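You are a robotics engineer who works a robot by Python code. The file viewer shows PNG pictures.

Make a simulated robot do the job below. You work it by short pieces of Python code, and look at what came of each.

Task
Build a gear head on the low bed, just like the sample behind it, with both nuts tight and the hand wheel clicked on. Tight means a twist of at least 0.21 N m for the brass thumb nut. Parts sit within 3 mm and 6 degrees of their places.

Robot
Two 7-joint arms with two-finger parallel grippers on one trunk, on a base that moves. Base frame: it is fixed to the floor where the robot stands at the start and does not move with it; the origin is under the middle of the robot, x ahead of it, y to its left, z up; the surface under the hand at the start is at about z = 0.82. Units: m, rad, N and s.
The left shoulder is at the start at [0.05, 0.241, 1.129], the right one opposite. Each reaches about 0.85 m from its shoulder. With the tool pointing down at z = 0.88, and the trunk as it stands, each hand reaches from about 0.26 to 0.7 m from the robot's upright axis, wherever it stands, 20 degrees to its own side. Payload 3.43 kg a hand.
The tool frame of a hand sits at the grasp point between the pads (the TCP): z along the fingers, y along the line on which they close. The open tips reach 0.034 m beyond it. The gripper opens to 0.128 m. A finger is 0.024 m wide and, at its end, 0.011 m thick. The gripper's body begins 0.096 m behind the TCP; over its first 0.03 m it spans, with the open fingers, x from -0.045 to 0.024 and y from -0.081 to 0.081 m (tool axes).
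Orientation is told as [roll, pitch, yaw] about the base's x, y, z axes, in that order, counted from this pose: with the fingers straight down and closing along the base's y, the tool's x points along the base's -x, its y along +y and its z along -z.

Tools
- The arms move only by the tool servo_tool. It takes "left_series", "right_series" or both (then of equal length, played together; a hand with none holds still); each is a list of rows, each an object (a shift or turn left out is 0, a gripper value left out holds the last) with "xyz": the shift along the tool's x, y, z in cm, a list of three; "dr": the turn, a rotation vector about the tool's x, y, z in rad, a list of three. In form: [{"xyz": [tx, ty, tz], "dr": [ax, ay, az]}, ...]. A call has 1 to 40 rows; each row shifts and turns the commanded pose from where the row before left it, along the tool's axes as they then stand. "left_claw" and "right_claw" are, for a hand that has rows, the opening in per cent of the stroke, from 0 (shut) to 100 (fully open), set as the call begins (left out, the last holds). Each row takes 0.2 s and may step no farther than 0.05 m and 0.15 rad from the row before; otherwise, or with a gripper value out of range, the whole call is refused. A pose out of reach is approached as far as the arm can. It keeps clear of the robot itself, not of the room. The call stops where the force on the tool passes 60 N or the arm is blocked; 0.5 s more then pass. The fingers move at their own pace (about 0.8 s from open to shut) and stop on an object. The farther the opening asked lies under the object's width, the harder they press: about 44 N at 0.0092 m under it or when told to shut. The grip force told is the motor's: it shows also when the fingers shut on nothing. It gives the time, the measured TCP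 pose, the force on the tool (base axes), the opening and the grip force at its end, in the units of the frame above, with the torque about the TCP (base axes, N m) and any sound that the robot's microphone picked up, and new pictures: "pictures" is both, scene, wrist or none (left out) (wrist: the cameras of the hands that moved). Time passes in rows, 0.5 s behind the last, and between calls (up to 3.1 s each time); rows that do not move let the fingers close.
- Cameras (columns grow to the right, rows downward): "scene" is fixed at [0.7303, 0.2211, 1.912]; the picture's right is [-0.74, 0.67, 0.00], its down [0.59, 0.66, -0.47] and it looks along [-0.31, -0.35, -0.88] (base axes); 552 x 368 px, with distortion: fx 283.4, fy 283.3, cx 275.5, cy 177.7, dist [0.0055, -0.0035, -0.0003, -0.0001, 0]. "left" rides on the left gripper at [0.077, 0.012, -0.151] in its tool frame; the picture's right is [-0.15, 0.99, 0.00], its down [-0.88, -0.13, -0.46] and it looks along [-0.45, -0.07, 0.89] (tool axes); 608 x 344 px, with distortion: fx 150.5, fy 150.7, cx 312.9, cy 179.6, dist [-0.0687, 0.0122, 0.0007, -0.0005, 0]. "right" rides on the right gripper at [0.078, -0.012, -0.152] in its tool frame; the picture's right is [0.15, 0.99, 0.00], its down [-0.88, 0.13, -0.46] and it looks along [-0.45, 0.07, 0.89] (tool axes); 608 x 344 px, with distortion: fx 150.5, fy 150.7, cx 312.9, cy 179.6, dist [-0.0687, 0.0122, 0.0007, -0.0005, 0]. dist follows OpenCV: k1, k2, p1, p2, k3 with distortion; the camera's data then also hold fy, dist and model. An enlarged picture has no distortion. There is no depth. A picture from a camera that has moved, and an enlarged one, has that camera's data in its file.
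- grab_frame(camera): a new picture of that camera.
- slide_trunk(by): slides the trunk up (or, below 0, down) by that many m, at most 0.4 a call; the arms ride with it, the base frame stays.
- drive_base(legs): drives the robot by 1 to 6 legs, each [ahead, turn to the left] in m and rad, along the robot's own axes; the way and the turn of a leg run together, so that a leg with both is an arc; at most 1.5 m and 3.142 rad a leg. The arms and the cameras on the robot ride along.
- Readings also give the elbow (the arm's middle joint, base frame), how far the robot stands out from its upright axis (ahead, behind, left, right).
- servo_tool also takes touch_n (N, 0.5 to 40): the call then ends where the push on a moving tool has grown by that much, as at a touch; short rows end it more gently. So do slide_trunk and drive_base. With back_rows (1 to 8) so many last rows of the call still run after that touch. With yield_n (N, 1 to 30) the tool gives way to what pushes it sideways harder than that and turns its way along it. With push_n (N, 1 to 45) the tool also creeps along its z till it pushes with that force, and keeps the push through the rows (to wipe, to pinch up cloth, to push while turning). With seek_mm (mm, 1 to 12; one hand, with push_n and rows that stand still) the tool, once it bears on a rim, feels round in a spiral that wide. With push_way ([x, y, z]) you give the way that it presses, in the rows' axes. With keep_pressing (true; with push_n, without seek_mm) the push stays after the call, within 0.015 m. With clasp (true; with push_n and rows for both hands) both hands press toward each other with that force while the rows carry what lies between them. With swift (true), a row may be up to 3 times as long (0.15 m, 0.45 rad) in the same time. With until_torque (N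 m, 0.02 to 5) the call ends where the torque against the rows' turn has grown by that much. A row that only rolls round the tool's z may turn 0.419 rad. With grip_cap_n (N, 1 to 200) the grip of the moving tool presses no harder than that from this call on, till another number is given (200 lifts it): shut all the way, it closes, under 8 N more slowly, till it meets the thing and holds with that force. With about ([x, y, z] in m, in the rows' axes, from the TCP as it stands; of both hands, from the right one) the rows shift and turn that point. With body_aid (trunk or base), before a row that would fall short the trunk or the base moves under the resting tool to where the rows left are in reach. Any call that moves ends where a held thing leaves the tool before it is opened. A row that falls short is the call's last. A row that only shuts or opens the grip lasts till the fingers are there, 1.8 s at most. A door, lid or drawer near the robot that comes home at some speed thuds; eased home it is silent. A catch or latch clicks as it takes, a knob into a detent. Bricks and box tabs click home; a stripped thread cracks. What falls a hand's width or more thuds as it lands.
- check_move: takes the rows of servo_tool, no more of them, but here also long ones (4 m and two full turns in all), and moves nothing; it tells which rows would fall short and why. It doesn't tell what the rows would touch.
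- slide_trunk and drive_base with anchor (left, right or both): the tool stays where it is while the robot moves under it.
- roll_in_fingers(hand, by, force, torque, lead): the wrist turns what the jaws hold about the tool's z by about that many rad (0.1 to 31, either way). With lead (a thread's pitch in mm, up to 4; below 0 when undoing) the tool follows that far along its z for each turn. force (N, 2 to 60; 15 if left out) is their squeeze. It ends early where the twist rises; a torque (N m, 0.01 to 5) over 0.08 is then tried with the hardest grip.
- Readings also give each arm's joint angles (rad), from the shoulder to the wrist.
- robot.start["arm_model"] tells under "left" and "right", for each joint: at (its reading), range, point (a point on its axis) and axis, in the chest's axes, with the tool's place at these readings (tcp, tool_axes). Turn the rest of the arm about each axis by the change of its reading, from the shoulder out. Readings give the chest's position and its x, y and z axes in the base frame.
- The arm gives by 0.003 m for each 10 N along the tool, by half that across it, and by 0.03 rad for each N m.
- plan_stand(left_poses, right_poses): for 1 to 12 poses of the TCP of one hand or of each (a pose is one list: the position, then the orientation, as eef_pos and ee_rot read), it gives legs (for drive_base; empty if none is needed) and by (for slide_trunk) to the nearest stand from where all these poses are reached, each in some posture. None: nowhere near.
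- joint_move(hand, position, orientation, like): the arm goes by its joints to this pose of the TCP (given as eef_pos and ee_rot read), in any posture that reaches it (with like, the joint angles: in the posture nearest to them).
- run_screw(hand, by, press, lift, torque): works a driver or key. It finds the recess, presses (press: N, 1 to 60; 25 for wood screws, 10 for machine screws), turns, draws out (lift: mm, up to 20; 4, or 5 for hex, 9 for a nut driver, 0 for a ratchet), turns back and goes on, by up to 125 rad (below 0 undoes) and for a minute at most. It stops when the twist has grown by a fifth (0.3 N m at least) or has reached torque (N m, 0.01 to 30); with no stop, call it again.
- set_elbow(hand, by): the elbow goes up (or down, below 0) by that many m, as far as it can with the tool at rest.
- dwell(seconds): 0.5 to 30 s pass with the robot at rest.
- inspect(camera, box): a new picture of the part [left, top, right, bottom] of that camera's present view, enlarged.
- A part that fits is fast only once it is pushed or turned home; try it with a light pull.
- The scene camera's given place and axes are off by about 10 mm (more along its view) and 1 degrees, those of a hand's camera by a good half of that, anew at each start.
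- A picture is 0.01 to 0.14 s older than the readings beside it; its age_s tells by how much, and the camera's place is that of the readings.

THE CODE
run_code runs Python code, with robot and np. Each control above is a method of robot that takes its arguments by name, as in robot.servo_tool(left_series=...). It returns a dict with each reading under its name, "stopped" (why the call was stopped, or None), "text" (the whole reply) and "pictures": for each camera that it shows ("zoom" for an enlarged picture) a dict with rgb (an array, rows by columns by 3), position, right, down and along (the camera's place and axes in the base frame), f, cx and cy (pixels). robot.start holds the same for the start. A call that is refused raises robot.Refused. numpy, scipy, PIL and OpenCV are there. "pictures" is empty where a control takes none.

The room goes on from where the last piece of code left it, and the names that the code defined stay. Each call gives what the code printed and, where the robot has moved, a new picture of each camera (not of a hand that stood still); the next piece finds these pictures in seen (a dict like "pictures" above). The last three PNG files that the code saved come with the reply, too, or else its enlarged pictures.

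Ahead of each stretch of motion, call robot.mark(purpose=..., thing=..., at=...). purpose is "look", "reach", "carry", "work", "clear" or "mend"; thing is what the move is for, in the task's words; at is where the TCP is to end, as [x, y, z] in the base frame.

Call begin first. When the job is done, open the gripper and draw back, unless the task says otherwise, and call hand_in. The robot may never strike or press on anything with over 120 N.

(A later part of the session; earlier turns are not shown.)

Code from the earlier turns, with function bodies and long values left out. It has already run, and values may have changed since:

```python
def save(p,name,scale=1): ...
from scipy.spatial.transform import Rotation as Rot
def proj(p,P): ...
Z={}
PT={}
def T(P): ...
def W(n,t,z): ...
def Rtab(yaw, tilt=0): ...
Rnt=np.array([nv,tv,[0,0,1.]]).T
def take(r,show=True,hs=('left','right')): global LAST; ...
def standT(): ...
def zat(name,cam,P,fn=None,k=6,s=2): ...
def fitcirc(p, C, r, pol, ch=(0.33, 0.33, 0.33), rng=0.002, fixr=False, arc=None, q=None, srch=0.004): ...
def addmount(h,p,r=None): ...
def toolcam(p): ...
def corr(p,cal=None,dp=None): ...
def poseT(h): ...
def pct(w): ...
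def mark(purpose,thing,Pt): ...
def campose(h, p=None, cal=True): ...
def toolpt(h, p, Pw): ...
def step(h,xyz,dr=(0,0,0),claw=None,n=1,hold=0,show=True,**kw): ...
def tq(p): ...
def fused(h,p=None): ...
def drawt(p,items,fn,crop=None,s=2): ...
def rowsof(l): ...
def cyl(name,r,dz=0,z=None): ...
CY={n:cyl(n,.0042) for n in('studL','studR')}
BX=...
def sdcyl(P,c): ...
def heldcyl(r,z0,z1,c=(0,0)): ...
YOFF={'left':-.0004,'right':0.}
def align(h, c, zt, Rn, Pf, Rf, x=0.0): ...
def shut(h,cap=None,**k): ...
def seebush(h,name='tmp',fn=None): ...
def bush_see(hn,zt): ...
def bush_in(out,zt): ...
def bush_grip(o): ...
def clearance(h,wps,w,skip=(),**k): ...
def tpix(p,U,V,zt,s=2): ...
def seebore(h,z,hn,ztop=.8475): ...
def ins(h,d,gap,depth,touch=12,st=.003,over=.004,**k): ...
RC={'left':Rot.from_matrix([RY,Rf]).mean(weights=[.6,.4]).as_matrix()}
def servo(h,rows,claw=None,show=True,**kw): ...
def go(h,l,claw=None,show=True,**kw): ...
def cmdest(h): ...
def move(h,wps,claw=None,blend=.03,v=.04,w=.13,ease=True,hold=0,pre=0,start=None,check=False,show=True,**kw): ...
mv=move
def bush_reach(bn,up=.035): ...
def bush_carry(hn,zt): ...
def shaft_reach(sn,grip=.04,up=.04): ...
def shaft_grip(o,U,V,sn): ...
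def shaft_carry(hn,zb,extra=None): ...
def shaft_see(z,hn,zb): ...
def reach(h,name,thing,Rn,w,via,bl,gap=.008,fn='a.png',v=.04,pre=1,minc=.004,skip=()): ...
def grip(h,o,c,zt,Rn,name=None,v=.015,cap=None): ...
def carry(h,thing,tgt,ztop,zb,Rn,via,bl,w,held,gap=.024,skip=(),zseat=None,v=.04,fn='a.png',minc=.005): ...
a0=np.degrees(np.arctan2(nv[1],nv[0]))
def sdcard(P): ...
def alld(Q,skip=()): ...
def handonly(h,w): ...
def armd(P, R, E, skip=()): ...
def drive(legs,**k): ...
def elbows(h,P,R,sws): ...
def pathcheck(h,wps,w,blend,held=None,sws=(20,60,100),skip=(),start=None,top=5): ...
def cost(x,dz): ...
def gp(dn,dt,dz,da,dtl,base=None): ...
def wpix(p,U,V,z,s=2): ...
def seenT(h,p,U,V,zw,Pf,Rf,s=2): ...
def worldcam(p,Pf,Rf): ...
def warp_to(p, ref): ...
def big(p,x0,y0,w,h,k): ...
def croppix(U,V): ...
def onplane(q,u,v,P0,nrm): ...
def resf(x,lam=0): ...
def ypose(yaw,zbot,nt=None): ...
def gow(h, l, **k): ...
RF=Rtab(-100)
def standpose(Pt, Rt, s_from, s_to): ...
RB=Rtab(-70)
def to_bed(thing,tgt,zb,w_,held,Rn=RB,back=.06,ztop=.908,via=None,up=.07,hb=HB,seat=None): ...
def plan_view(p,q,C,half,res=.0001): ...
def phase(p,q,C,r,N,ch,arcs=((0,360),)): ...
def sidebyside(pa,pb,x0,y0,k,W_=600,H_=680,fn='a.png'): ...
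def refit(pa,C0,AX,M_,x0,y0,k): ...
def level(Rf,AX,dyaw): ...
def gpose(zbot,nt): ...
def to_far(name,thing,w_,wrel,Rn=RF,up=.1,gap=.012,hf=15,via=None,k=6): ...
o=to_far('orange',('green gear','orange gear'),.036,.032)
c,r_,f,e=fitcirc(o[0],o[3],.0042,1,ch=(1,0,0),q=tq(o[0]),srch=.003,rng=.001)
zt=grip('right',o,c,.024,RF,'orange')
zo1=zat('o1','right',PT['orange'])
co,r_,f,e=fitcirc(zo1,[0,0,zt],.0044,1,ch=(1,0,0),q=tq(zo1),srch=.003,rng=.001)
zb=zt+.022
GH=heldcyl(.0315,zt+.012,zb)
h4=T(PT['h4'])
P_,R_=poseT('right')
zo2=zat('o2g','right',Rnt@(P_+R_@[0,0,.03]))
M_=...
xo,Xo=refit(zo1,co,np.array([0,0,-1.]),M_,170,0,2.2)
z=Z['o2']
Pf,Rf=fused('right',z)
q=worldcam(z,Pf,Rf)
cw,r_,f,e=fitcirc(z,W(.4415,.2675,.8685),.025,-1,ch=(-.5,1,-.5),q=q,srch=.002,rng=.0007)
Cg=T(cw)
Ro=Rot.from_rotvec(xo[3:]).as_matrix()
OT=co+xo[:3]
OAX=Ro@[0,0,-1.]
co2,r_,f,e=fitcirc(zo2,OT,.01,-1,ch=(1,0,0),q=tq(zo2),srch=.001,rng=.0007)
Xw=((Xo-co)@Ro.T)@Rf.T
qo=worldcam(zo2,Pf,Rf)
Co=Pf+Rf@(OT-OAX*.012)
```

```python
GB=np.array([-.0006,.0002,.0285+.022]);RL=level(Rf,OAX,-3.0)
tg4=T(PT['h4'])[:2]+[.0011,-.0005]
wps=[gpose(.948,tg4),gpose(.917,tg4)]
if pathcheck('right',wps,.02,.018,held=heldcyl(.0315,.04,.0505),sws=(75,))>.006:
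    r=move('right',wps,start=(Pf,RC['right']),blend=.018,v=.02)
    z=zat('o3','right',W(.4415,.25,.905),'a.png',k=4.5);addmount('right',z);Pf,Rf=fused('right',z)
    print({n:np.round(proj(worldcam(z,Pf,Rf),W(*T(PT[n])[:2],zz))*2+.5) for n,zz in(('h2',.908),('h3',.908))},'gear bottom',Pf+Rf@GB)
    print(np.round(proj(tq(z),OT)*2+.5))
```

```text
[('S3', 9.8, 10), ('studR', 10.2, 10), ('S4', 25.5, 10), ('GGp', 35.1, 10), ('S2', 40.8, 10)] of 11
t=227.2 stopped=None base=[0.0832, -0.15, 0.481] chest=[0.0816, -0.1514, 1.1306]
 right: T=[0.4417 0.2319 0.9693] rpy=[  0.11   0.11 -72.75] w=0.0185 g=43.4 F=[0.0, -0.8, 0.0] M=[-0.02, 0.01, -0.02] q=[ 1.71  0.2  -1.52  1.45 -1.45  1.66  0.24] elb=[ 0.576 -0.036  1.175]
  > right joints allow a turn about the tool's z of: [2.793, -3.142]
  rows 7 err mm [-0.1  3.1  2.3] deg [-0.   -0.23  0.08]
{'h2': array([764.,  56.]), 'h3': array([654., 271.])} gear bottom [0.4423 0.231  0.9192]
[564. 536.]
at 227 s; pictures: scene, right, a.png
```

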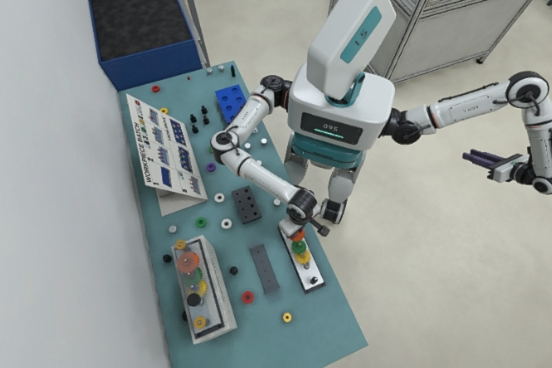

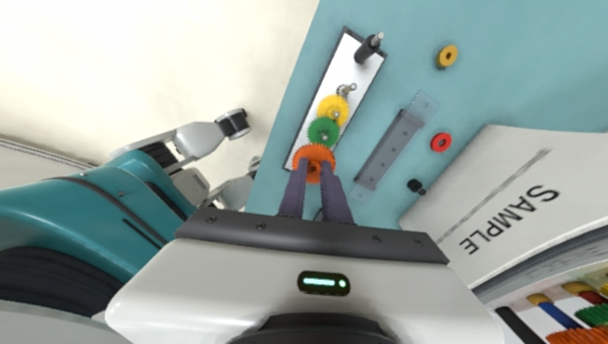

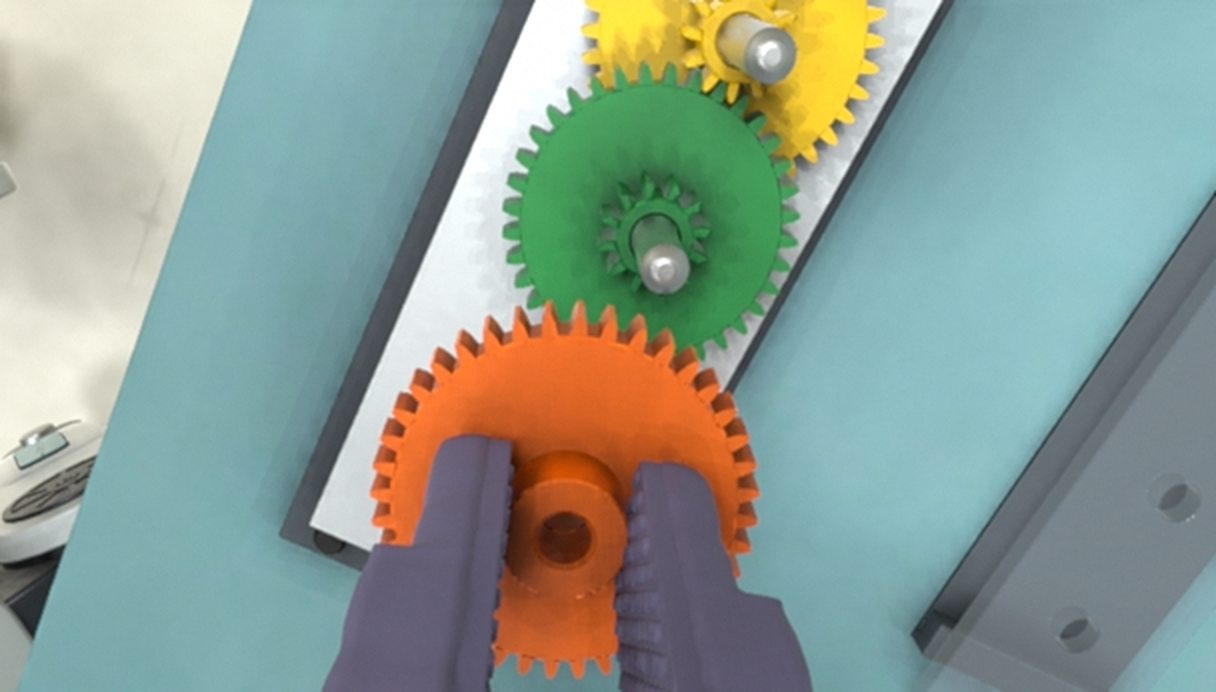

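```python
e3=(seenT('right',z,665,270,.908,Pf,Rf)-T(PT['h3']))[:2];d=T(PT['h4'])[:2]+e3+[-.00035,-.00047]-(Pf+Rf@GB)[:2];print(e3,d)
r=gow('right',[[d[0]*.9,d[1]*.9,-.003],[0,0,-.003],[0,0,-.003],[0,0,-.003]]+[[0,0,-.004]]*10,touch_n=5)
Pf,Rf=fused('right');print('gear bottom',Pf+Rf@GB)
z=zat('o4','right',W(.4415,.25,.89),'a.png',k=4.5)
```

```text
[0.0016 0.0009] [ 0.0001 -0.0022]
t=230.7 stopped=stopped in row 14 (right hand): the force on the tool changed by as much as was asked; the commanded pose now lies on the row's line, as far along as the tool got base=[0.0832, -0.15, 0.481] chest=[0.0816, -0.1515, 1.1306]
 right: T=[0.4405 0.2269 0.9209] rpy=[  0.11   0.11 -72.75] w=0.0185 g=44.1 F=[-0.4, 0.3, 0.5] M=[-0.03, 0.0, 0.02] q=[ 1.63  0.21 -1.57  1.5  -1.52  1.59  0.26] elb=[ 0.58  -0.038  1.149]
  > right joints allow a turn about the tool's z of: [2.793, -3.142]
  > stopped in row 14 (right hand): the force on the tool changed by as much as was asked; the commanded pose now lies on the row's line, as far along as the tool got
gear bottom [0.4408 0.2267 0.87  ]
at 231 s; pictures: scene, right, a.png
```

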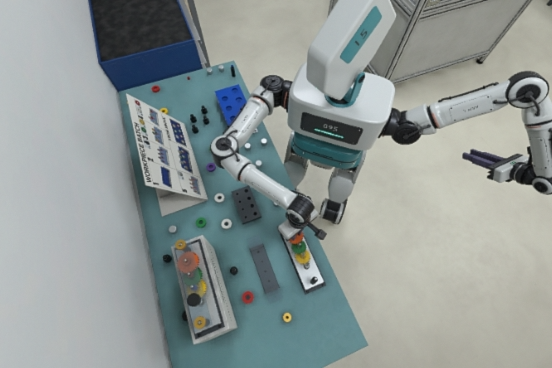

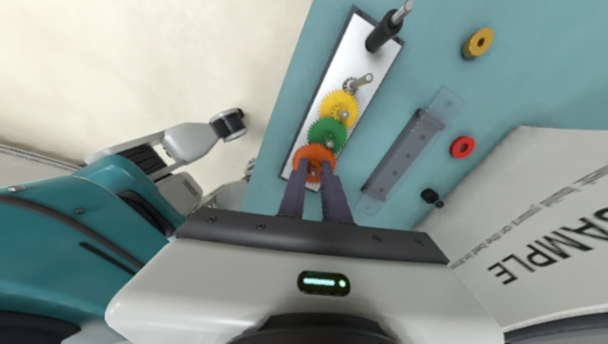

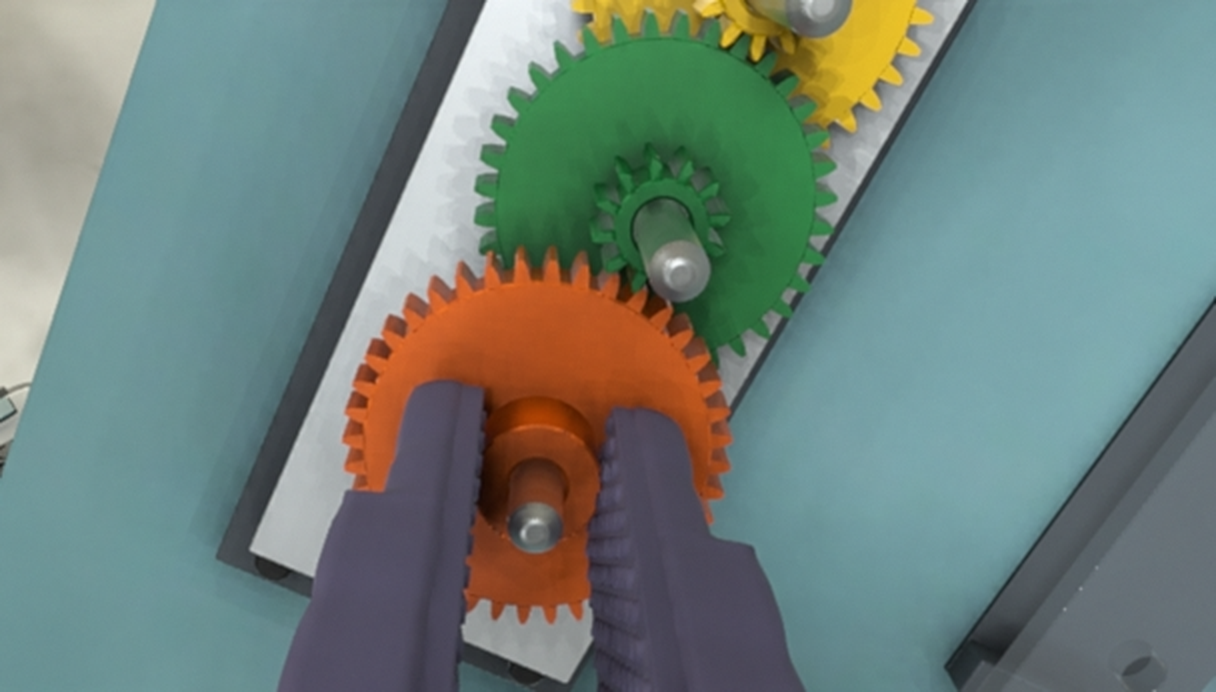

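```python
CY['GO']=cyl('h4',.0315,z=.881);CY['GOp']=cyl('h4',.0105,z=.893)
o=to_far('red2',('orange gear','red sleeve'),.028,.03,up=.09)
c,r_,f,e=fitcirc(o[0],o[3],.0043,1,ch=(1,0,0),q=tq(o[0]),srch=.003,rng=.001);print(c,r_,f)
c3,r3,f,e=fitcirc(o[0],c,.007,1,ch=(0,1,0),q=tq(o[0]),srch=0,rng=.001);print(c3,r3,f)
```

```text
t=232.9 stopped=None base=[0.0832, -0.15, 0.481] chest=[0.0816, -0.1514, 1.1306]
 right: T=[0.4452 0.2157 1.0104] rpy=[ -0.06  -0.06 -70.  ] w=0.0302 g=0.1 F=[-0.1, -0.5, 0.2] M=[0.02, -0.02, 0.0] q=[ 1.77  0.24 -1.46  1.48 -1.39  1.74  0.2 ] elb=[ 0.581 -0.048  1.192]
  > right joints allow a turn about the tool's z of: [2.793, -3.142]
  rows 6 err mm [1.1 0.1 0.2] deg [-0.02  0.1   0.01]
t=235.0 stopped=None base=[0.0829, -0.1503, -0.086] chest=[0.0816, -0.1512, 1.1306]
 left: T=[-0.0319  0.4013  1.0056] rpy=[-0.06 54.03 59.43] w=0.0255 g=0.1 F=[-0.8, -1.0, 0.6] M=[0.01, 0.01, 0.03] q=[ 0.32  2.37 -1.35  1.69  2.36 -1.79 -0.13] elb=[-0.004  0.34   1.328]
 right: T=[ 0.5712 -0.0073  1.0104] rpy=[  -0.23   -0.06 -102.54] w=0.0302 g=0.1 F=[0.2, 0.5, -0.2] M=[-0.01, -0.04, 0.02] q=[ 1.77  0.23 -1.46  1.49 -1.39  1.74  0.2 ] elb=[ 0.545 -0.3    1.193]
stand [ 0.13  -0.112 15.658]
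[('table', 22.4, 100), ('chest', 50.8, 100), ('fix', 73.4, 71), ('pa', 74.4, 68), ('C5', 75.0, 100)] of 101
t=239.6 stopped=None base=[0.0829, -0.1503, -0.086] chest=[0.0824, -0.1509, 1.1277]
 right: T=[ 0.6105 -0.7582  0.876 ] rpy=[ -0.11  -0.06 -99.91] w=0.0284 g=0.2 F=[0.6, -0.9, 0.6] M=[0.0, -0.01, 0.01] q=[ 1.4   1.58 -1.47  0.92 -1.53  1.52 -1.79] elb=[ 0.341 -0.624  1.13 ]
  > right joints allow a turn about the tool's z of: [4.712, -1.222]
  rows 20 err mm [ 1.   1.9 -0.2] deg [-0.06  0.09  0.12]
pred top [-0.002  -0.0005  0.0459] [613.2864 353.4179]
[-0.0012  0.0002  0.0459] 0.004336382921503523 1.0
[-0.0014  0.0004  0.0459] 0.0069207835086408 0.8055555555555556
at 240 s; pictures: scene, right, left, a.png
```

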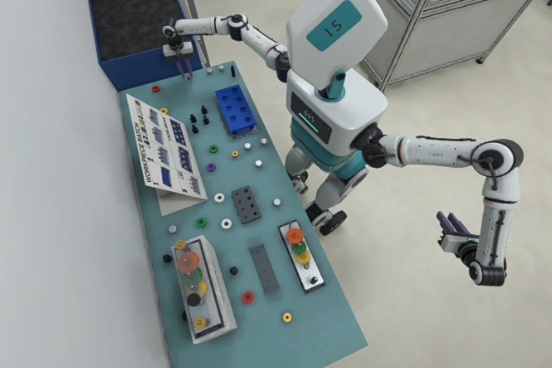

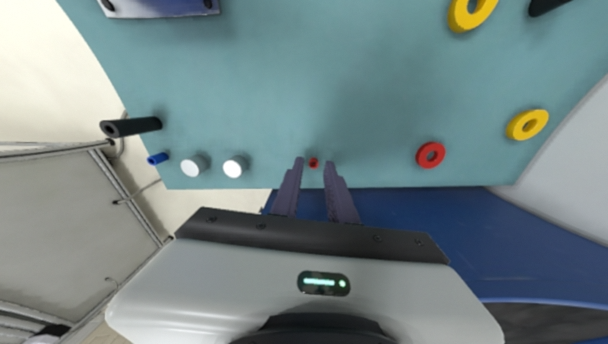

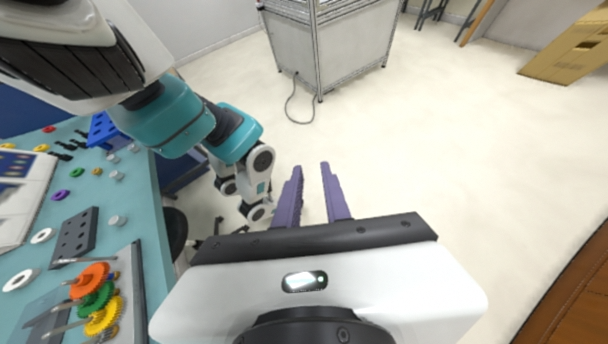

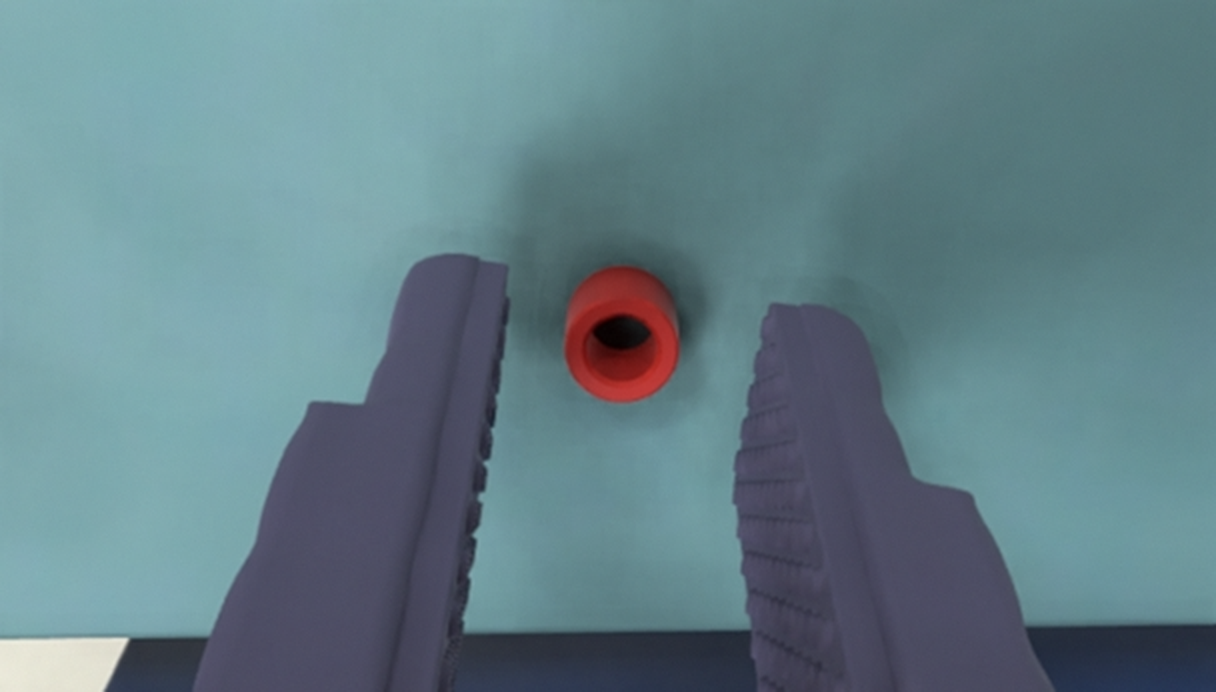

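```python
zt=grip('right',o,c,.026,RF,'red2');zb=zt+.011;print(zt)
def hover(thing,tgt,ztop,zb,Rn=RB,gap=.024,w_=.014,held=None,h='right'):
    tg=np.array([tgt[0],tgt[1],ztop+gap+zb]);wps=[(tg+[0,0,.02],Rn),(tg,Rn)]
    assert pathcheck(h,wps,w_,.015,held=held,sws=(75,))>.008
    mv(h,wps,blend=.015,v=.025)
    P,R=poseT(h);z=zat('tmp',h,Rnt@(P+R@[0,0,zb+.005]),'a.png');addmount(h,z)
    Pf,Rf=fused(h,z);ht=Rf.T@(np.array([tgt[0],tgt[1],ztop])-Pf);print('pred target',ht,(proj(tq(z),ht)+.5)*2-.5)
    return z,Pf,Rf,ht
HS=heldcyl(.007,zt,zb);h3=T(PT['h3'])
to_bed('red sleeve',h3,zb,.014,HS,back=.04,seat=.881+zb,via=[.58,-.47,1.0])
o=hover('red sleeve',h3,.908,zb,held=HS)
cs,r_,f,e=fitcirc(o[0],[0,0,zt],.007,1,ch=(-1,1,0),q=tq(o[0]),srch=.002,rng=.0007,fixr=True,arc=(120-a0,240-a0));print('sleeve',cs,r_,f)
```

```text
t=241.3 stopped=None base=[0.083, -0.1503, -0.086] chest=[0.0825, -0.1509, 1.1277]
 right: T=[ 0.61   -0.7617  0.856 ] rpy=[  0.    -0.06 -99.91] w=0.013 g=44.2 F=[0.2, 0.4, -0.2] M=[-0.01, -0.03, 0.0] q=[ 1.35  1.57 -1.51  0.9  -1.48  1.45 -1.81] elb=[ 0.345 -0.626  1.129]
  > left_mean force: [-0.06, 0.03, -0.16]
  > right_mean force: [0.06, -0.04, -0.11]
  > right joints allow a turn about the tool's z of: [4.712, -1.047]
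0.02686191026549123
[('chest', 47.0, 0), ('C5', 79.1, 0), ('pa', 79.9, 34), ('fix', 86.9, 30), ('pc', 90.7, 43)] of 105
t=246.0 stopped=None base=[0.0829, -0.1503, -0.086] chest=[0.0831, -0.1514, 1.1273]
 right: T=[0.5752 0.0071 0.9989] rpy=[   0.      0.34 -102.14] w=0.0126 g=43.8 F=[-0.5, 0.4, 0.7] M=[0.01, 0.04, -0.03] q=[ 1.72  0.19 -1.42  1.43 -1.45  1.76  0.18] elb=[ 0.547 -0.285  1.176]
  > right joints allow a turn about the tool's z of: [2.793, -3.142]
  rows 21 err mm [ 1.2 -1.9  0.5] deg [ 0.26 -0.04  0.22]
t=247.9 stopped=None base=[0.0855, -0.1518, 0.463] chest=[0.0833, -0.1515, 1.1273]
 left: T=[-0.2762  0.2389  1.0061] rpy=[-0.11 53.92 91.12] w=0.0255 g=0.0 F=[0.2, 0.2, -0.9] M=[-0.01, 0.03, -0.01] q=[ 0.32  2.37 -1.35  1.69  2.36 -1.79 -0.13] elb=[-0.223  0.201  1.329]
 right: T=[0.448  0.2219 0.9978] rpy=[ -0.     0.29 -70.4 ] w=0.0126 g=43.8 F=[-0.5, -0.4, -0.6] M=[-0.03, 0.0, 0.01] q=[ 1.72  0.19 -1.42  1.44 -1.45  1.76  0.18] elb=[ 0.577 -0.043  1.173]
stand [ 0.133 -0.112 47.114]
[('S3', 23.6, 7), ('S2', 33.0, 7), ('S4', 34.2, 7), ('GOp', 44.5, 7), ('studR', 48.3, 0)] of 8
t=249.3 stopped=None base=[0.0855, -0.1518, 0.463] chest=[0.0832, -0.1513, 1.1273]
 right: T=[0.4405 0.2684 0.9698] rpy=[ -0.06   0.11 -69.94] w=0.0126 g=44.0 F=[-0.1, 0.4, -0.1] M=[0.0, -0.03, 0.02] q=[ 1.68  0.05 -1.47  1.22 -1.51  1.71  0.08] elb=[ 0.547 -0.008  1.165]
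  > right joints allow a turn about the tool's z of: [2.967, -2.967]
  rows 5 err mm [ 0.   1.4 -0.3] deg [ 0.08  0.11 -0.01]
pred target [-0.0015 -0.0004  0.0615] [615.1435 304.2095]
sleeve [-0.001   0.001   0.0269] 0.007 0.5833333333333334
at 249 s; pictures: scene, right, left, a.png
```

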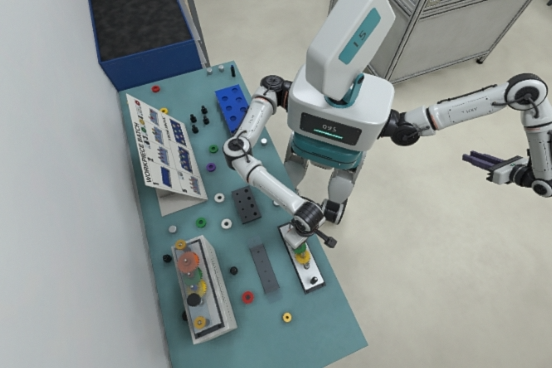

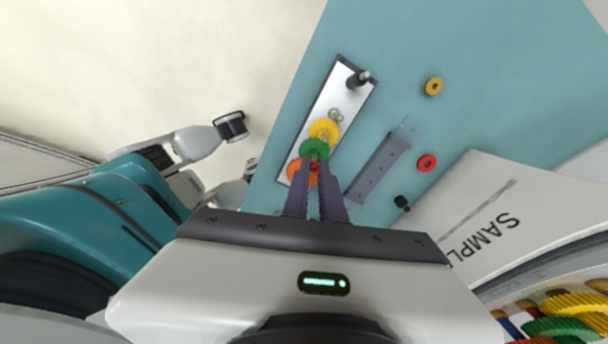

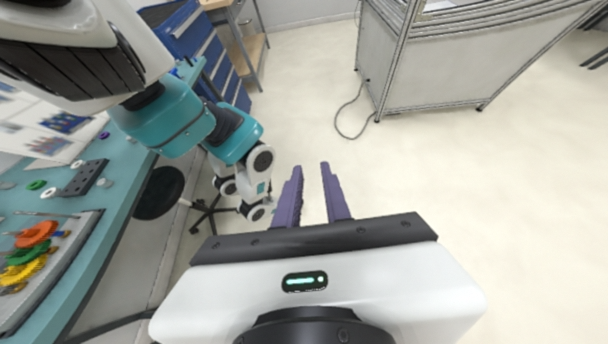

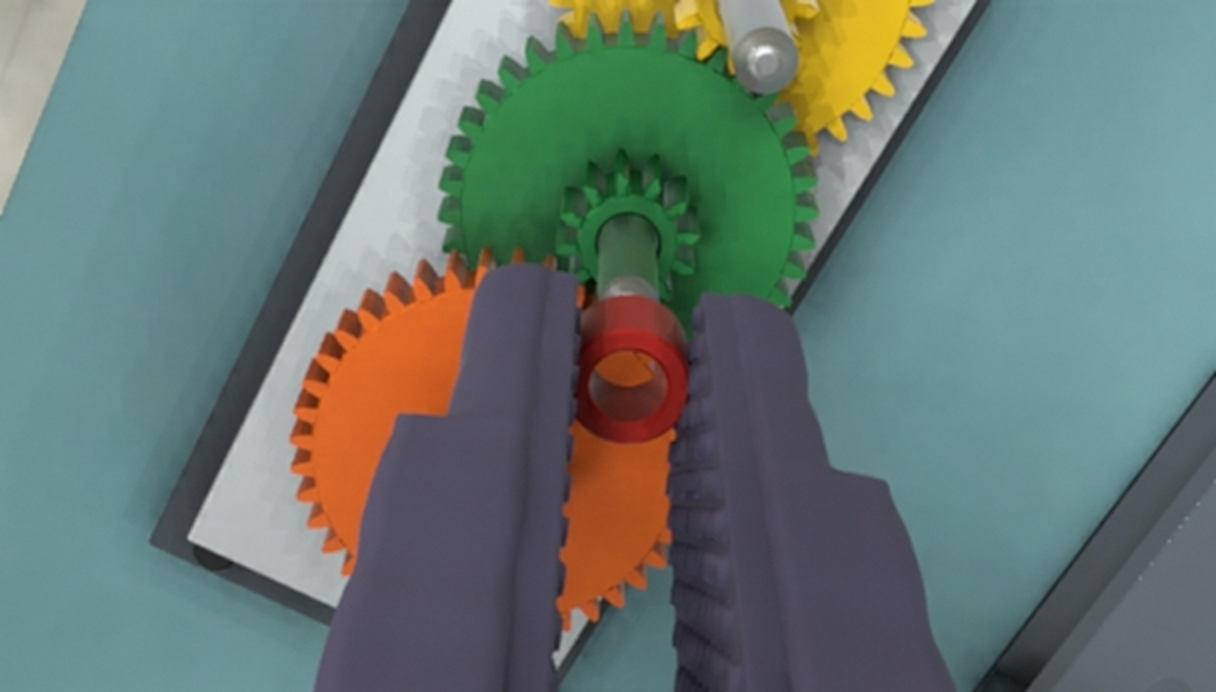

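```python
z,Pf,Rf,ht=o
a=tpix(z,629,306,ht[2]);cs=tpix(z,629,385,zt);lo=tpix(z,631,296,zb)-[.007,0,0];print(a,cs,lo,(seenT('right',z,766,64,.908,Pf,Rf)-T(PT['h2']))[:2],(Pf+Rf@a-h3)[:2])
d=a-(cs+lo)/2;print(d)
P=ins('right',d,ht[2]-zb,.027,st=.004,touch=8,over=.001)
print('sleeve bottom',P[2]-zb);assert P[2]-zb<.884
CY['L3b']=cyl('h3',.007,z=.893)
o=to_far('blue2',('red sleeve','blue sleeve'),.028,.026,up=.075,gap=.014,via=[.50,-.45,.99])
c,r_,f,e=fitcirc(o[0],o[3],.0043,1,ch=(0,.3,.7),q=tq(o[0]),srch=.003,rng=.001);print(c,r_,f)
c3,r3,f,e=fitcirc(o[0],c,.007,1,ch=(1,0,0),q=tq(o[0]),srch=0,rng=.001);print(c3,r3,f)
```

```text
[-0.0014  0.0014  0.0615] [0.0021 0.0008 0.0269] [0.0015 0.0001 0.0379] [ 0.0012 -0.0001] [0.0017 0.0006]
[-0.0032  0.001   0.0292]
t=252.2 stopped=None base=[0.0854, -0.1518, 0.463] chest=[0.0829, -0.1515, 1.1274]
 right: T=[0.4412 0.2661 0.9175] rpy=[ -0.     0.06 -70.17] w=0.0126 g=43.8 F=[-0.6, -0.4, 5.6] M=[-0.01, 0.01, 0.01] q=[ 1.6   0.07 -1.52  1.26 -1.56  1.63  0.1 ] elb=[ 0.555 -0.016  1.14 ]
  > right joints allow a turn about the tool's z of: [2.793, -2.967]
TCP [0.4418 0.2654 0.9192]
sleeve bottom 0.8812961263464594
t=254.8 stopped=None base=[0.0855, -0.1518, 0.463] chest=[0.0831, -0.1513, 1.1273]
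 right: T=[0.4466 0.254  0.9952] rpy=[ -0.11   0.06 -70.17] w=0.0265 g=0.0 F=[-0.5, 0.1, 0.3] M=[0.01, 0.02, -0.03] q=[ 1.72  0.1  -1.44  1.27 -1.47  1.75  0.1 ] elb=[ 0.555 -0.022  1.174]
  > right joints allow a turn about the tool's z of: [2.967, -2.967]
  rows 6 err mm [0.4 0.3 0.9] deg [ 0.12  0.12 -0.18]
t=257.0 stopped=None base=[0.081, -0.1535, -0.104] chest=[0.0832, -0.1514, 1.1273]
 left: T=[-0.0213  0.404   1.0074] rpy=[-0.06 53.92 58.46] w=0.0255 g=0.0 F=[0.0, -0.2, 0.0] M=[0.0, -0.03, 0.01] q=[ 0.32  2.37 -1.34  1.69  2.36 -1.8  -0.13] elb=[0.003 0.341 1.327]
 right: T=[0.5943 0.0237 0.9943] rpy=[  -0.11    0.11 -102.83] w=0.0265 g=0.1 F=[-0.3, -0.7, -0.5] M=[0.02, -0.04, -0.02] q=[ 1.72  0.1  -1.44  1.27 -1.47  1.75  0.1 ] elb=[ 0.54  -0.268  1.172]
stand [ 0.13  -0.115 14.627]
[('C6', 23.0, 105), ('tubeB', 31.6, 102), ('table', 36.1, 105), ('fix', 56.8, 81), ('C5', 83.1, 105)] of 106
t=261.6 stopped=None base=[0.081, -0.1535, -0.104] chest=[0.0821, -0.1518, 1.1299]
 right: T=[ 0.3738 -0.7453  0.8879] rpy=[  -0.11   -0.11 -100.25] w=0.0274 g=0.1 F=[-0.3, 0.4, 0.1] M=[0.01, 0.03, 0.0] q=[ 1.52  2.33 -1.58  1.69 -1.55  1.52 -1.78] elb=[ 0.104 -0.612  1.139]
  > right joints allow a turn about the tool's z of: [4.712, -1.222]
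  rows 21 err mm [ 0.  -1.9 -1. ] deg [-0.1   0.11 -0.2 ]
pred top [ 0.0019 -0.0002  0.047 ] [619.471  355.8317]
[ 0.0031 -0.0001  0.047 ] 0.004284720663283882 1.0
[0.003  0.0001 0.047 ] 0.006966677147067933 0.75
at 262 s; pictures: scene, right, left, a.png
```

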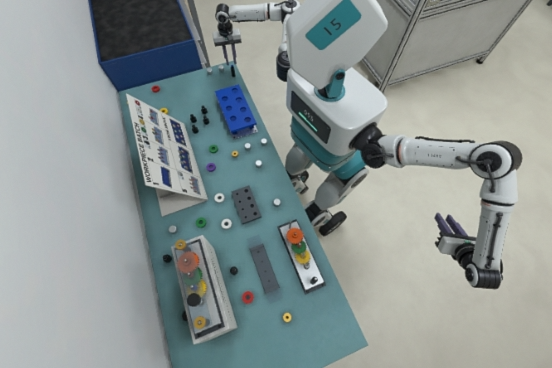

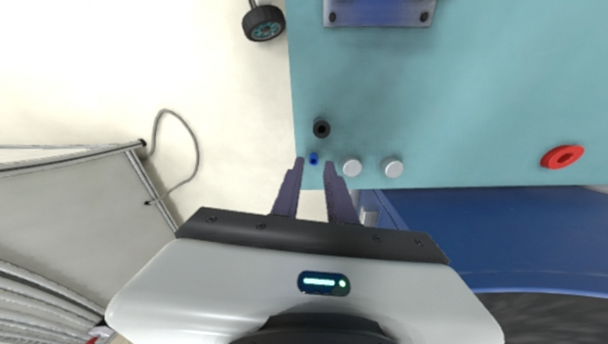

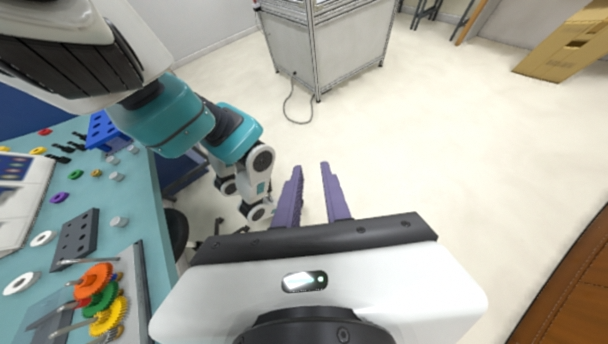

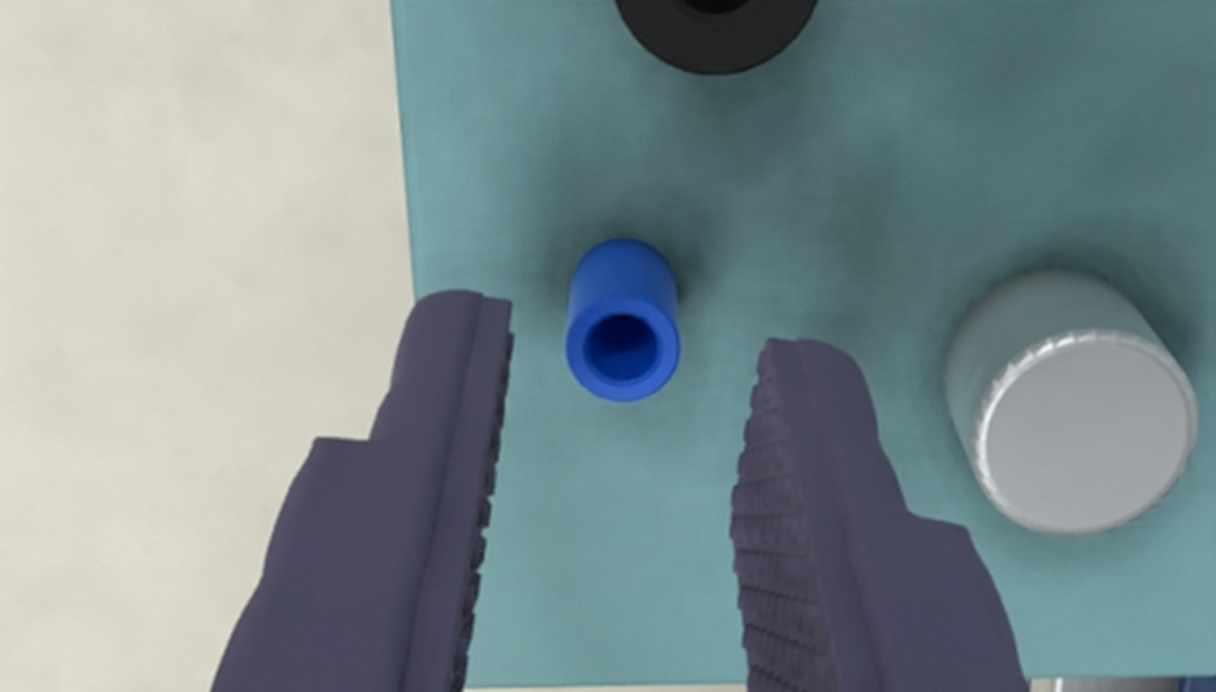

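```python
zt=grip('right',o,c,.018,RF,'blue2');zb=zt+.022;print(zt)
HS=heldcyl(.007,zt,zb);h2=T(PT['h2'])
to_bed('blue sleeve',h2,zb,.014,HS,back=.04,seat=.87+zb,via=[.52,-.45,1.0],up=.1,hb=50)
o=hover('blue sleeve',h2,.908,zb,held=HS,gap=.028)
```

```text
t=263.5 stopped=None base=[0.081, -0.1535, -0.104] chest=[0.0805, -0.1507, 1.1273]
 right: T=[ 0.3754 -0.7409  0.8597] rpy=[ -0.11  -0.23 -99.85] w=0.0128 g=44.5 F=[0.6, 0.6, 0.1] M=[0.02, 0.04, 0.03] q=[ 1.54  2.33 -1.67  1.71 -1.57  1.46 -1.77] elb=[ 0.108 -0.615  1.132]
  > left_mean force: [-0.31, -0.1, -0.15]
  > right_mean force: [0.19, 0.3, -0.01]
  > right joints allow a turn about the tool's z of: [4.712, -1.222]
0.018922350426012535
[('C6', 25.4, 0), ('tubeB', 27.5, 0), ('fix', 66.3, 31), ('C5', 85.9, 0), ('chest', 103.4, 0)] of 111
t=268.4 stopped=None base=[0.081, -0.1535, -0.104] chest=[0.0812, -0.1501, 1.1258]
 right: T=[0.6009 0.0132 1.0012] rpy=[   0.29    0.   -105.35] w=0.0128 g=44.3 F=[-0.1, 0.9, -0.4] M=[0.02, 0.0, 0.01] q=[ 1.75  0.13 -1.47  1.28 -1.44  1.74  0.13] elb=[ 0.539 -0.277  1.182]
  > right joints allow a turn about the tool's z of: [2.967, -3.142]
  rows 22 err mm [-2.2 -0.1  0.1] deg [-0.05 -0.28 -0.01]
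t=270.7 stopped=None base=[0.0842, -0.1512, 0.519] chest=[0.0812, -0.15, 1.1258]
 left: T=[-0.294   0.2197  1.0064] rpy=[-0.11 53.97 94.04] w=0.0255 g=0.1 F=[0.4, -0.2, 0.0] M=[0.02, -0.02, 0.03] q=[ 0.32  2.38 -1.34  1.69  2.36 -1.8  -0.13] elb=[-0.241  0.178  1.328]
 right: T=[0.4385 0.264  1.0021] rpy=[  0.11   0.06 -69.71] w=0.0128 g=43.9 F=[0.3, -0.1, 0.0] M=[0.0, -0.02, -0.05] q=[ 1.75  0.13 -1.46  1.28 -1.44  1.74  0.13] elb=[ 0.56  -0.009  1.183]
stand [ 0.132 -0.112 50.322]
[('S1', 27.5, 6), ('S2', 27.6, 6), ('S3', 36.9, 6), ('L3b', 48.3, 6), ('GGp', 57.1, 6)] of 7
t=272.0 stopped=None base=[0.0842, -0.1512, 0.519] chest=[0.0813, -0.1501, 1.1258]
 right: T=[0.4427 0.3017 0.9756] rpy=[  0.    -0.17 -70.11] w=0.0128 g=44.2 F=[-0.1, 1.5, 0.4] M=[0.04, -0.01, 0.0] q=[ 1.71  0.01 -1.5   1.06 -1.48  1.7   0.02] elb=[0.53  0.018 1.17 ]
  > right joints allow a turn about the tool's z of: [2.967, -2.967]
  rows 4 err mm [ 1.  -2.3 -1.5] deg [-0.14 -0.06 -0.09]
pred target [ 0.0026 -0.0002  0.0674] [602.1372 277.4641]
at 272 s; pictures: scene, right, left, a.png
```

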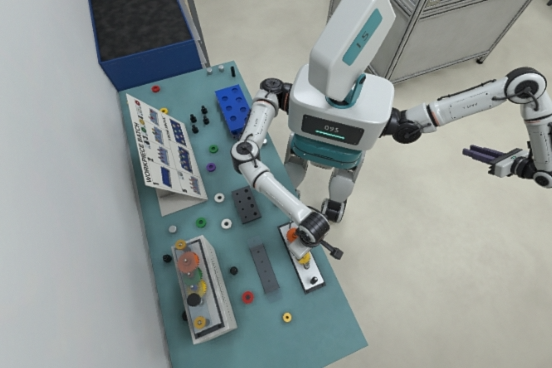

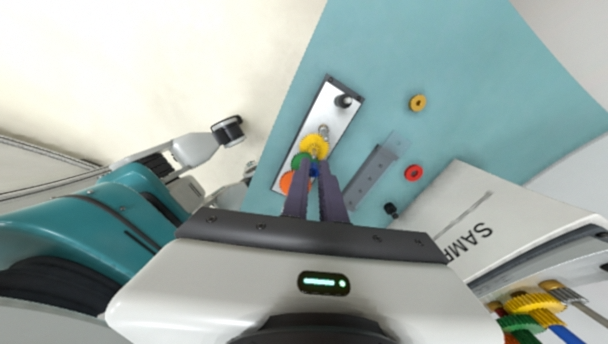

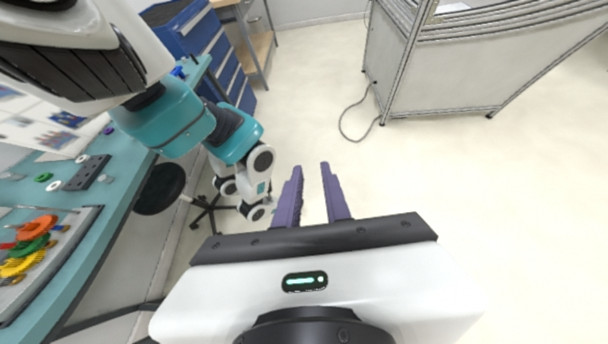

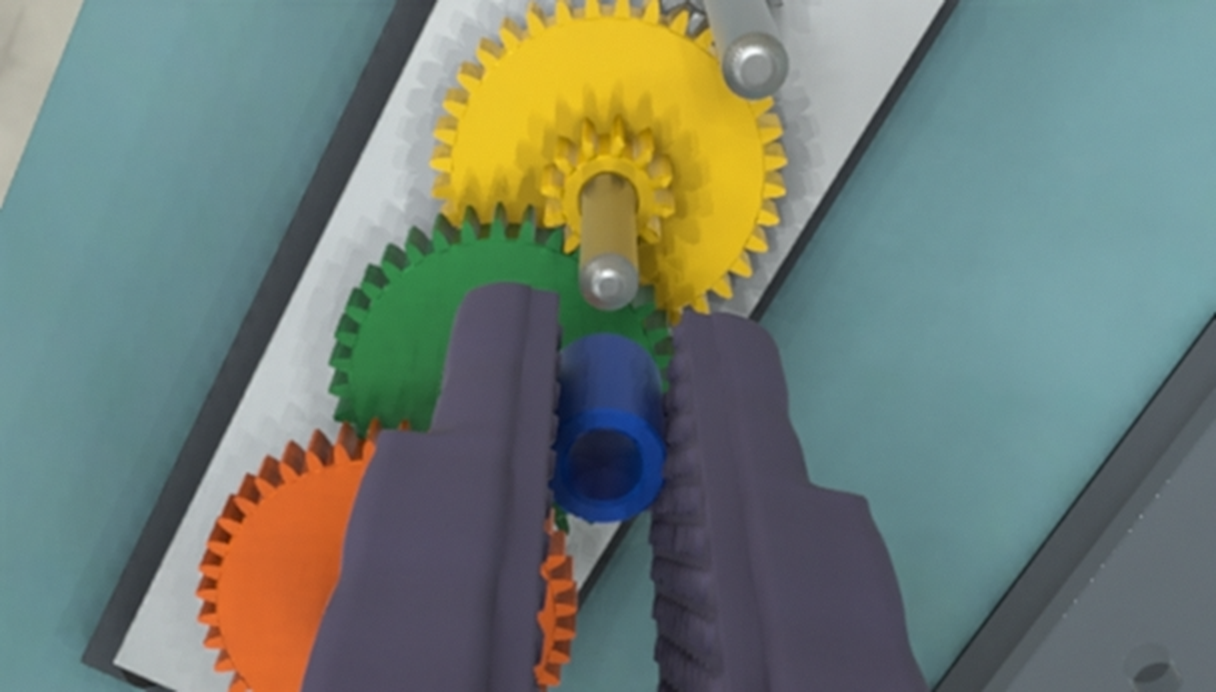

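```python
import inspect as _ins
z,Pf,Rf,ht=o
a=tpix(z,609,285,ht[2]); cs=tpix(z,606,464,zt); lo=tpix(z,610,335,zb)-np.array([.007,0,0])
print(zt,zb,ht,a,cs,lo,a-(cs+lo)/2)
```

```text
0.018922350426012535 0.040922350426012534 [ 0.0026 -0.0002  0.0674] [0.0017 0.0008 0.0674] [-0.002   0.001   0.0189] [-0.0023  0.0005  0.0409] [0.0039 0.0001 0.0375]
at 272 s; pictures: none, as the robot has not moved
```

```python
P=ins('right',a-(cs+lo)/2,ht[2]-zb,.038,st=.004,touch=8,over=.001)
print('sleeve bottom',P[2]-zb)
z2=zat('tmp','right',Rnt@np.array([.4415,.3035,.89]),'a.png',k=4)
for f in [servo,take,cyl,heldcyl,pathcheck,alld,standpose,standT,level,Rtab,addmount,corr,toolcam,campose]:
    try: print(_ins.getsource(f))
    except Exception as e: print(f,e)
print(CY);print(BX)
```

```text
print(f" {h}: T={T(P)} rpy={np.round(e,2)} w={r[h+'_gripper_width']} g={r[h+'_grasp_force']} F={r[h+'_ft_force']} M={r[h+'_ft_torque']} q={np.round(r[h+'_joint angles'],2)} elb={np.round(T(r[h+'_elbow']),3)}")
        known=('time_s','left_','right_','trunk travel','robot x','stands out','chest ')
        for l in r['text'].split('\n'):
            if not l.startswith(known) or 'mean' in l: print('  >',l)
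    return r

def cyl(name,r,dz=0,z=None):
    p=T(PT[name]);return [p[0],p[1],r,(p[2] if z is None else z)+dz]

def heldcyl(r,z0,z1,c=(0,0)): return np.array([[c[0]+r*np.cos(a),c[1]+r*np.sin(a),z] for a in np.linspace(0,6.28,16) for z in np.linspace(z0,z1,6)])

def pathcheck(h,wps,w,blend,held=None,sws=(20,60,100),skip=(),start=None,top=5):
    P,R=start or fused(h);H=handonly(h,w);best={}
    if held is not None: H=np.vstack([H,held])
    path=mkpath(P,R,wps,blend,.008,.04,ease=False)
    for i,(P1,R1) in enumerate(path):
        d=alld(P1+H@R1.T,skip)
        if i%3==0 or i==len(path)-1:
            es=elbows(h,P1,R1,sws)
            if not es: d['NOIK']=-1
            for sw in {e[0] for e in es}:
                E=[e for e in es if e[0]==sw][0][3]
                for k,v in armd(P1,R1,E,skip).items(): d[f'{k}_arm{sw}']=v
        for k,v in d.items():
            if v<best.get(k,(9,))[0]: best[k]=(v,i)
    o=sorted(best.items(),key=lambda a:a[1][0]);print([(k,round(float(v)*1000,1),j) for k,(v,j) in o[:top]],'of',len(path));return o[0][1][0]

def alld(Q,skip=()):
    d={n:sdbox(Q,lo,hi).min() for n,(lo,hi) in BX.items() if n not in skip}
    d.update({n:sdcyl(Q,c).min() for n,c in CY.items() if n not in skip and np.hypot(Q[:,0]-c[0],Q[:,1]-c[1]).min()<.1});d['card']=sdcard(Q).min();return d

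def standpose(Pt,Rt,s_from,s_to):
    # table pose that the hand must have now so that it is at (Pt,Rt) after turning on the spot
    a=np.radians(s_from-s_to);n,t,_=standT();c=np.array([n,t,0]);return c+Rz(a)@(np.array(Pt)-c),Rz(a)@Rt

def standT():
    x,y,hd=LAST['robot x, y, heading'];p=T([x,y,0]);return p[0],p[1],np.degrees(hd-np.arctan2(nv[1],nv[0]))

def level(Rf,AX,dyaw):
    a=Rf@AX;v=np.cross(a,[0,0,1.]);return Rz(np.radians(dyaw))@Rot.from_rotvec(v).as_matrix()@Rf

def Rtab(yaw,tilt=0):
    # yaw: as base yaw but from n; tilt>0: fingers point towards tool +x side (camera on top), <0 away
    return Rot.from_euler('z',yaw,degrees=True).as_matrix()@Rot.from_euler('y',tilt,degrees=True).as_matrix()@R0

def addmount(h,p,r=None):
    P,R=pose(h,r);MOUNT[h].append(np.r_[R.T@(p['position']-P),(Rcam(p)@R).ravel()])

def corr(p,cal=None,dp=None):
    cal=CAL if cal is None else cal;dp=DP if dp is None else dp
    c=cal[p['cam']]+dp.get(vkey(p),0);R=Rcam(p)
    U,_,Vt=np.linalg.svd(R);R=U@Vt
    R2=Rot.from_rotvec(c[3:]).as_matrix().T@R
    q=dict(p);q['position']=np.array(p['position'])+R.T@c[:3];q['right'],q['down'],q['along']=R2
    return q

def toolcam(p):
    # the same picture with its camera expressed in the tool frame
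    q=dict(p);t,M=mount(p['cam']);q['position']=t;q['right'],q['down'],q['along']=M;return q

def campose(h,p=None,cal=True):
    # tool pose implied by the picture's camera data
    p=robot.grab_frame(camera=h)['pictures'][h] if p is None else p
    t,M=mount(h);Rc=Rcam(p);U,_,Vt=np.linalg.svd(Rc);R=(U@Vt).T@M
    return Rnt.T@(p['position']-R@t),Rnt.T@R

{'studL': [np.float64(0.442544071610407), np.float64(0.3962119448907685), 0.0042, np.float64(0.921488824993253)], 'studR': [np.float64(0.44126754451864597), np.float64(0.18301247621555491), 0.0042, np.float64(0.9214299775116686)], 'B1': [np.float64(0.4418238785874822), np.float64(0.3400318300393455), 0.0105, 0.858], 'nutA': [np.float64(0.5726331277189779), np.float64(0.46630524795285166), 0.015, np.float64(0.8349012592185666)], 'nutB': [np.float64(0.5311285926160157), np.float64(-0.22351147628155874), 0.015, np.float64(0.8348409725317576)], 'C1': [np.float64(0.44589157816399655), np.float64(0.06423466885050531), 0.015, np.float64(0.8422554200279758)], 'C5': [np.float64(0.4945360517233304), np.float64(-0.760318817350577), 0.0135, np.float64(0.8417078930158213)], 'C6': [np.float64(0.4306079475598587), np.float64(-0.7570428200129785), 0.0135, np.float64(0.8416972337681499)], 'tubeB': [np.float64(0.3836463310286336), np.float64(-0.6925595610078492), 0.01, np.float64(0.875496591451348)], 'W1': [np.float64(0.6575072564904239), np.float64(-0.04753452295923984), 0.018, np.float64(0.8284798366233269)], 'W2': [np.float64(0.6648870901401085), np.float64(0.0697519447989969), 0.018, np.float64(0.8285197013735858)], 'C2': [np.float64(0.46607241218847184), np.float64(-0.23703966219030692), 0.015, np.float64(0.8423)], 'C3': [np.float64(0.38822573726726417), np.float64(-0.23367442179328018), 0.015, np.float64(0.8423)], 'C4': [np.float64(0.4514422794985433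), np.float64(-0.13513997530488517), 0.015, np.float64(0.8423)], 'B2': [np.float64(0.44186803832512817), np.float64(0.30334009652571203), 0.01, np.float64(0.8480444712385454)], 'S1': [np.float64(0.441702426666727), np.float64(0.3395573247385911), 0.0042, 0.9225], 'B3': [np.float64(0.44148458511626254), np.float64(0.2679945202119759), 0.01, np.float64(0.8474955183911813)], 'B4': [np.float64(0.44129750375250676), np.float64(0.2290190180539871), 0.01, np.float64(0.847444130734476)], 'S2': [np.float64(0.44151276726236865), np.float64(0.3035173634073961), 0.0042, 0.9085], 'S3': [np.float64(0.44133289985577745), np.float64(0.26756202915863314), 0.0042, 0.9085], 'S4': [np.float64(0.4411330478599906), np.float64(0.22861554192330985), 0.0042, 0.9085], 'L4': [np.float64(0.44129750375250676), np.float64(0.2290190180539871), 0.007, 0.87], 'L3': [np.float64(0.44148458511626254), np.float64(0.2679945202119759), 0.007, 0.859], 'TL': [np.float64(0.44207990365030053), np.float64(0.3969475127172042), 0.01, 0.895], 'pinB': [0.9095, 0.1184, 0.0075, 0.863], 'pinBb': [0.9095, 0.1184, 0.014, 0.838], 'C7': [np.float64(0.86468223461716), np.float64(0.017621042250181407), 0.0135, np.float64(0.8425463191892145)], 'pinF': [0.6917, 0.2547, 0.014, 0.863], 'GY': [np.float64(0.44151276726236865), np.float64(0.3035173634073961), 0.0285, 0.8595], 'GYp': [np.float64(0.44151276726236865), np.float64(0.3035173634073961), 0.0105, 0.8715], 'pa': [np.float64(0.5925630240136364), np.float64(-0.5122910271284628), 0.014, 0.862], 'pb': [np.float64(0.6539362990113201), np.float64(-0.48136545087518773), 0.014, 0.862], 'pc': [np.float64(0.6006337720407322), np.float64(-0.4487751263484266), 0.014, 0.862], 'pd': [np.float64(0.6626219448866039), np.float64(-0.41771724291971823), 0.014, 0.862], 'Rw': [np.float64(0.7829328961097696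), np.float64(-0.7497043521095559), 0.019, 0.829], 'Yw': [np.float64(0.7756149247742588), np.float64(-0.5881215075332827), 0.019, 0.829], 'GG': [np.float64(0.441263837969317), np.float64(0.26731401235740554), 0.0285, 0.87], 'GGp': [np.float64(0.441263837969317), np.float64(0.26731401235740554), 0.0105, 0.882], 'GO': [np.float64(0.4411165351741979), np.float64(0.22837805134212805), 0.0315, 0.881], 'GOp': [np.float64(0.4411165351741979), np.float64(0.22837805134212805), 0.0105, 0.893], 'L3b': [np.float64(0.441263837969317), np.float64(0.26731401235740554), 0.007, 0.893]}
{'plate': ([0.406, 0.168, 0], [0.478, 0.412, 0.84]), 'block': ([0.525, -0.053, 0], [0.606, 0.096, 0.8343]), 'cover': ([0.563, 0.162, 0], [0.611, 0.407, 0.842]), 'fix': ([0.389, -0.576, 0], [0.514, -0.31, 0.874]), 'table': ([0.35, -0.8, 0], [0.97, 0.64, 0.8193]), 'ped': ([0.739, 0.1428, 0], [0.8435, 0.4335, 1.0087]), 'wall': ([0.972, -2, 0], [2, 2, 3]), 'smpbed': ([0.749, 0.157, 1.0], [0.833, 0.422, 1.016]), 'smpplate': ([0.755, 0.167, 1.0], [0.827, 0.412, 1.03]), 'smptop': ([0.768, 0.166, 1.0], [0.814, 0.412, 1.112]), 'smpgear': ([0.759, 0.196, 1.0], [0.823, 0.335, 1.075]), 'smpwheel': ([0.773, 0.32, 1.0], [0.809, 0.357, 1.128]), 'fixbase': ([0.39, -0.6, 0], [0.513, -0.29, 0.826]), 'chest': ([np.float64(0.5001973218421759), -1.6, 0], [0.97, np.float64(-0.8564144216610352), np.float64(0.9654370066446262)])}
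at 275 s; pictures: scene, right, a.png
```

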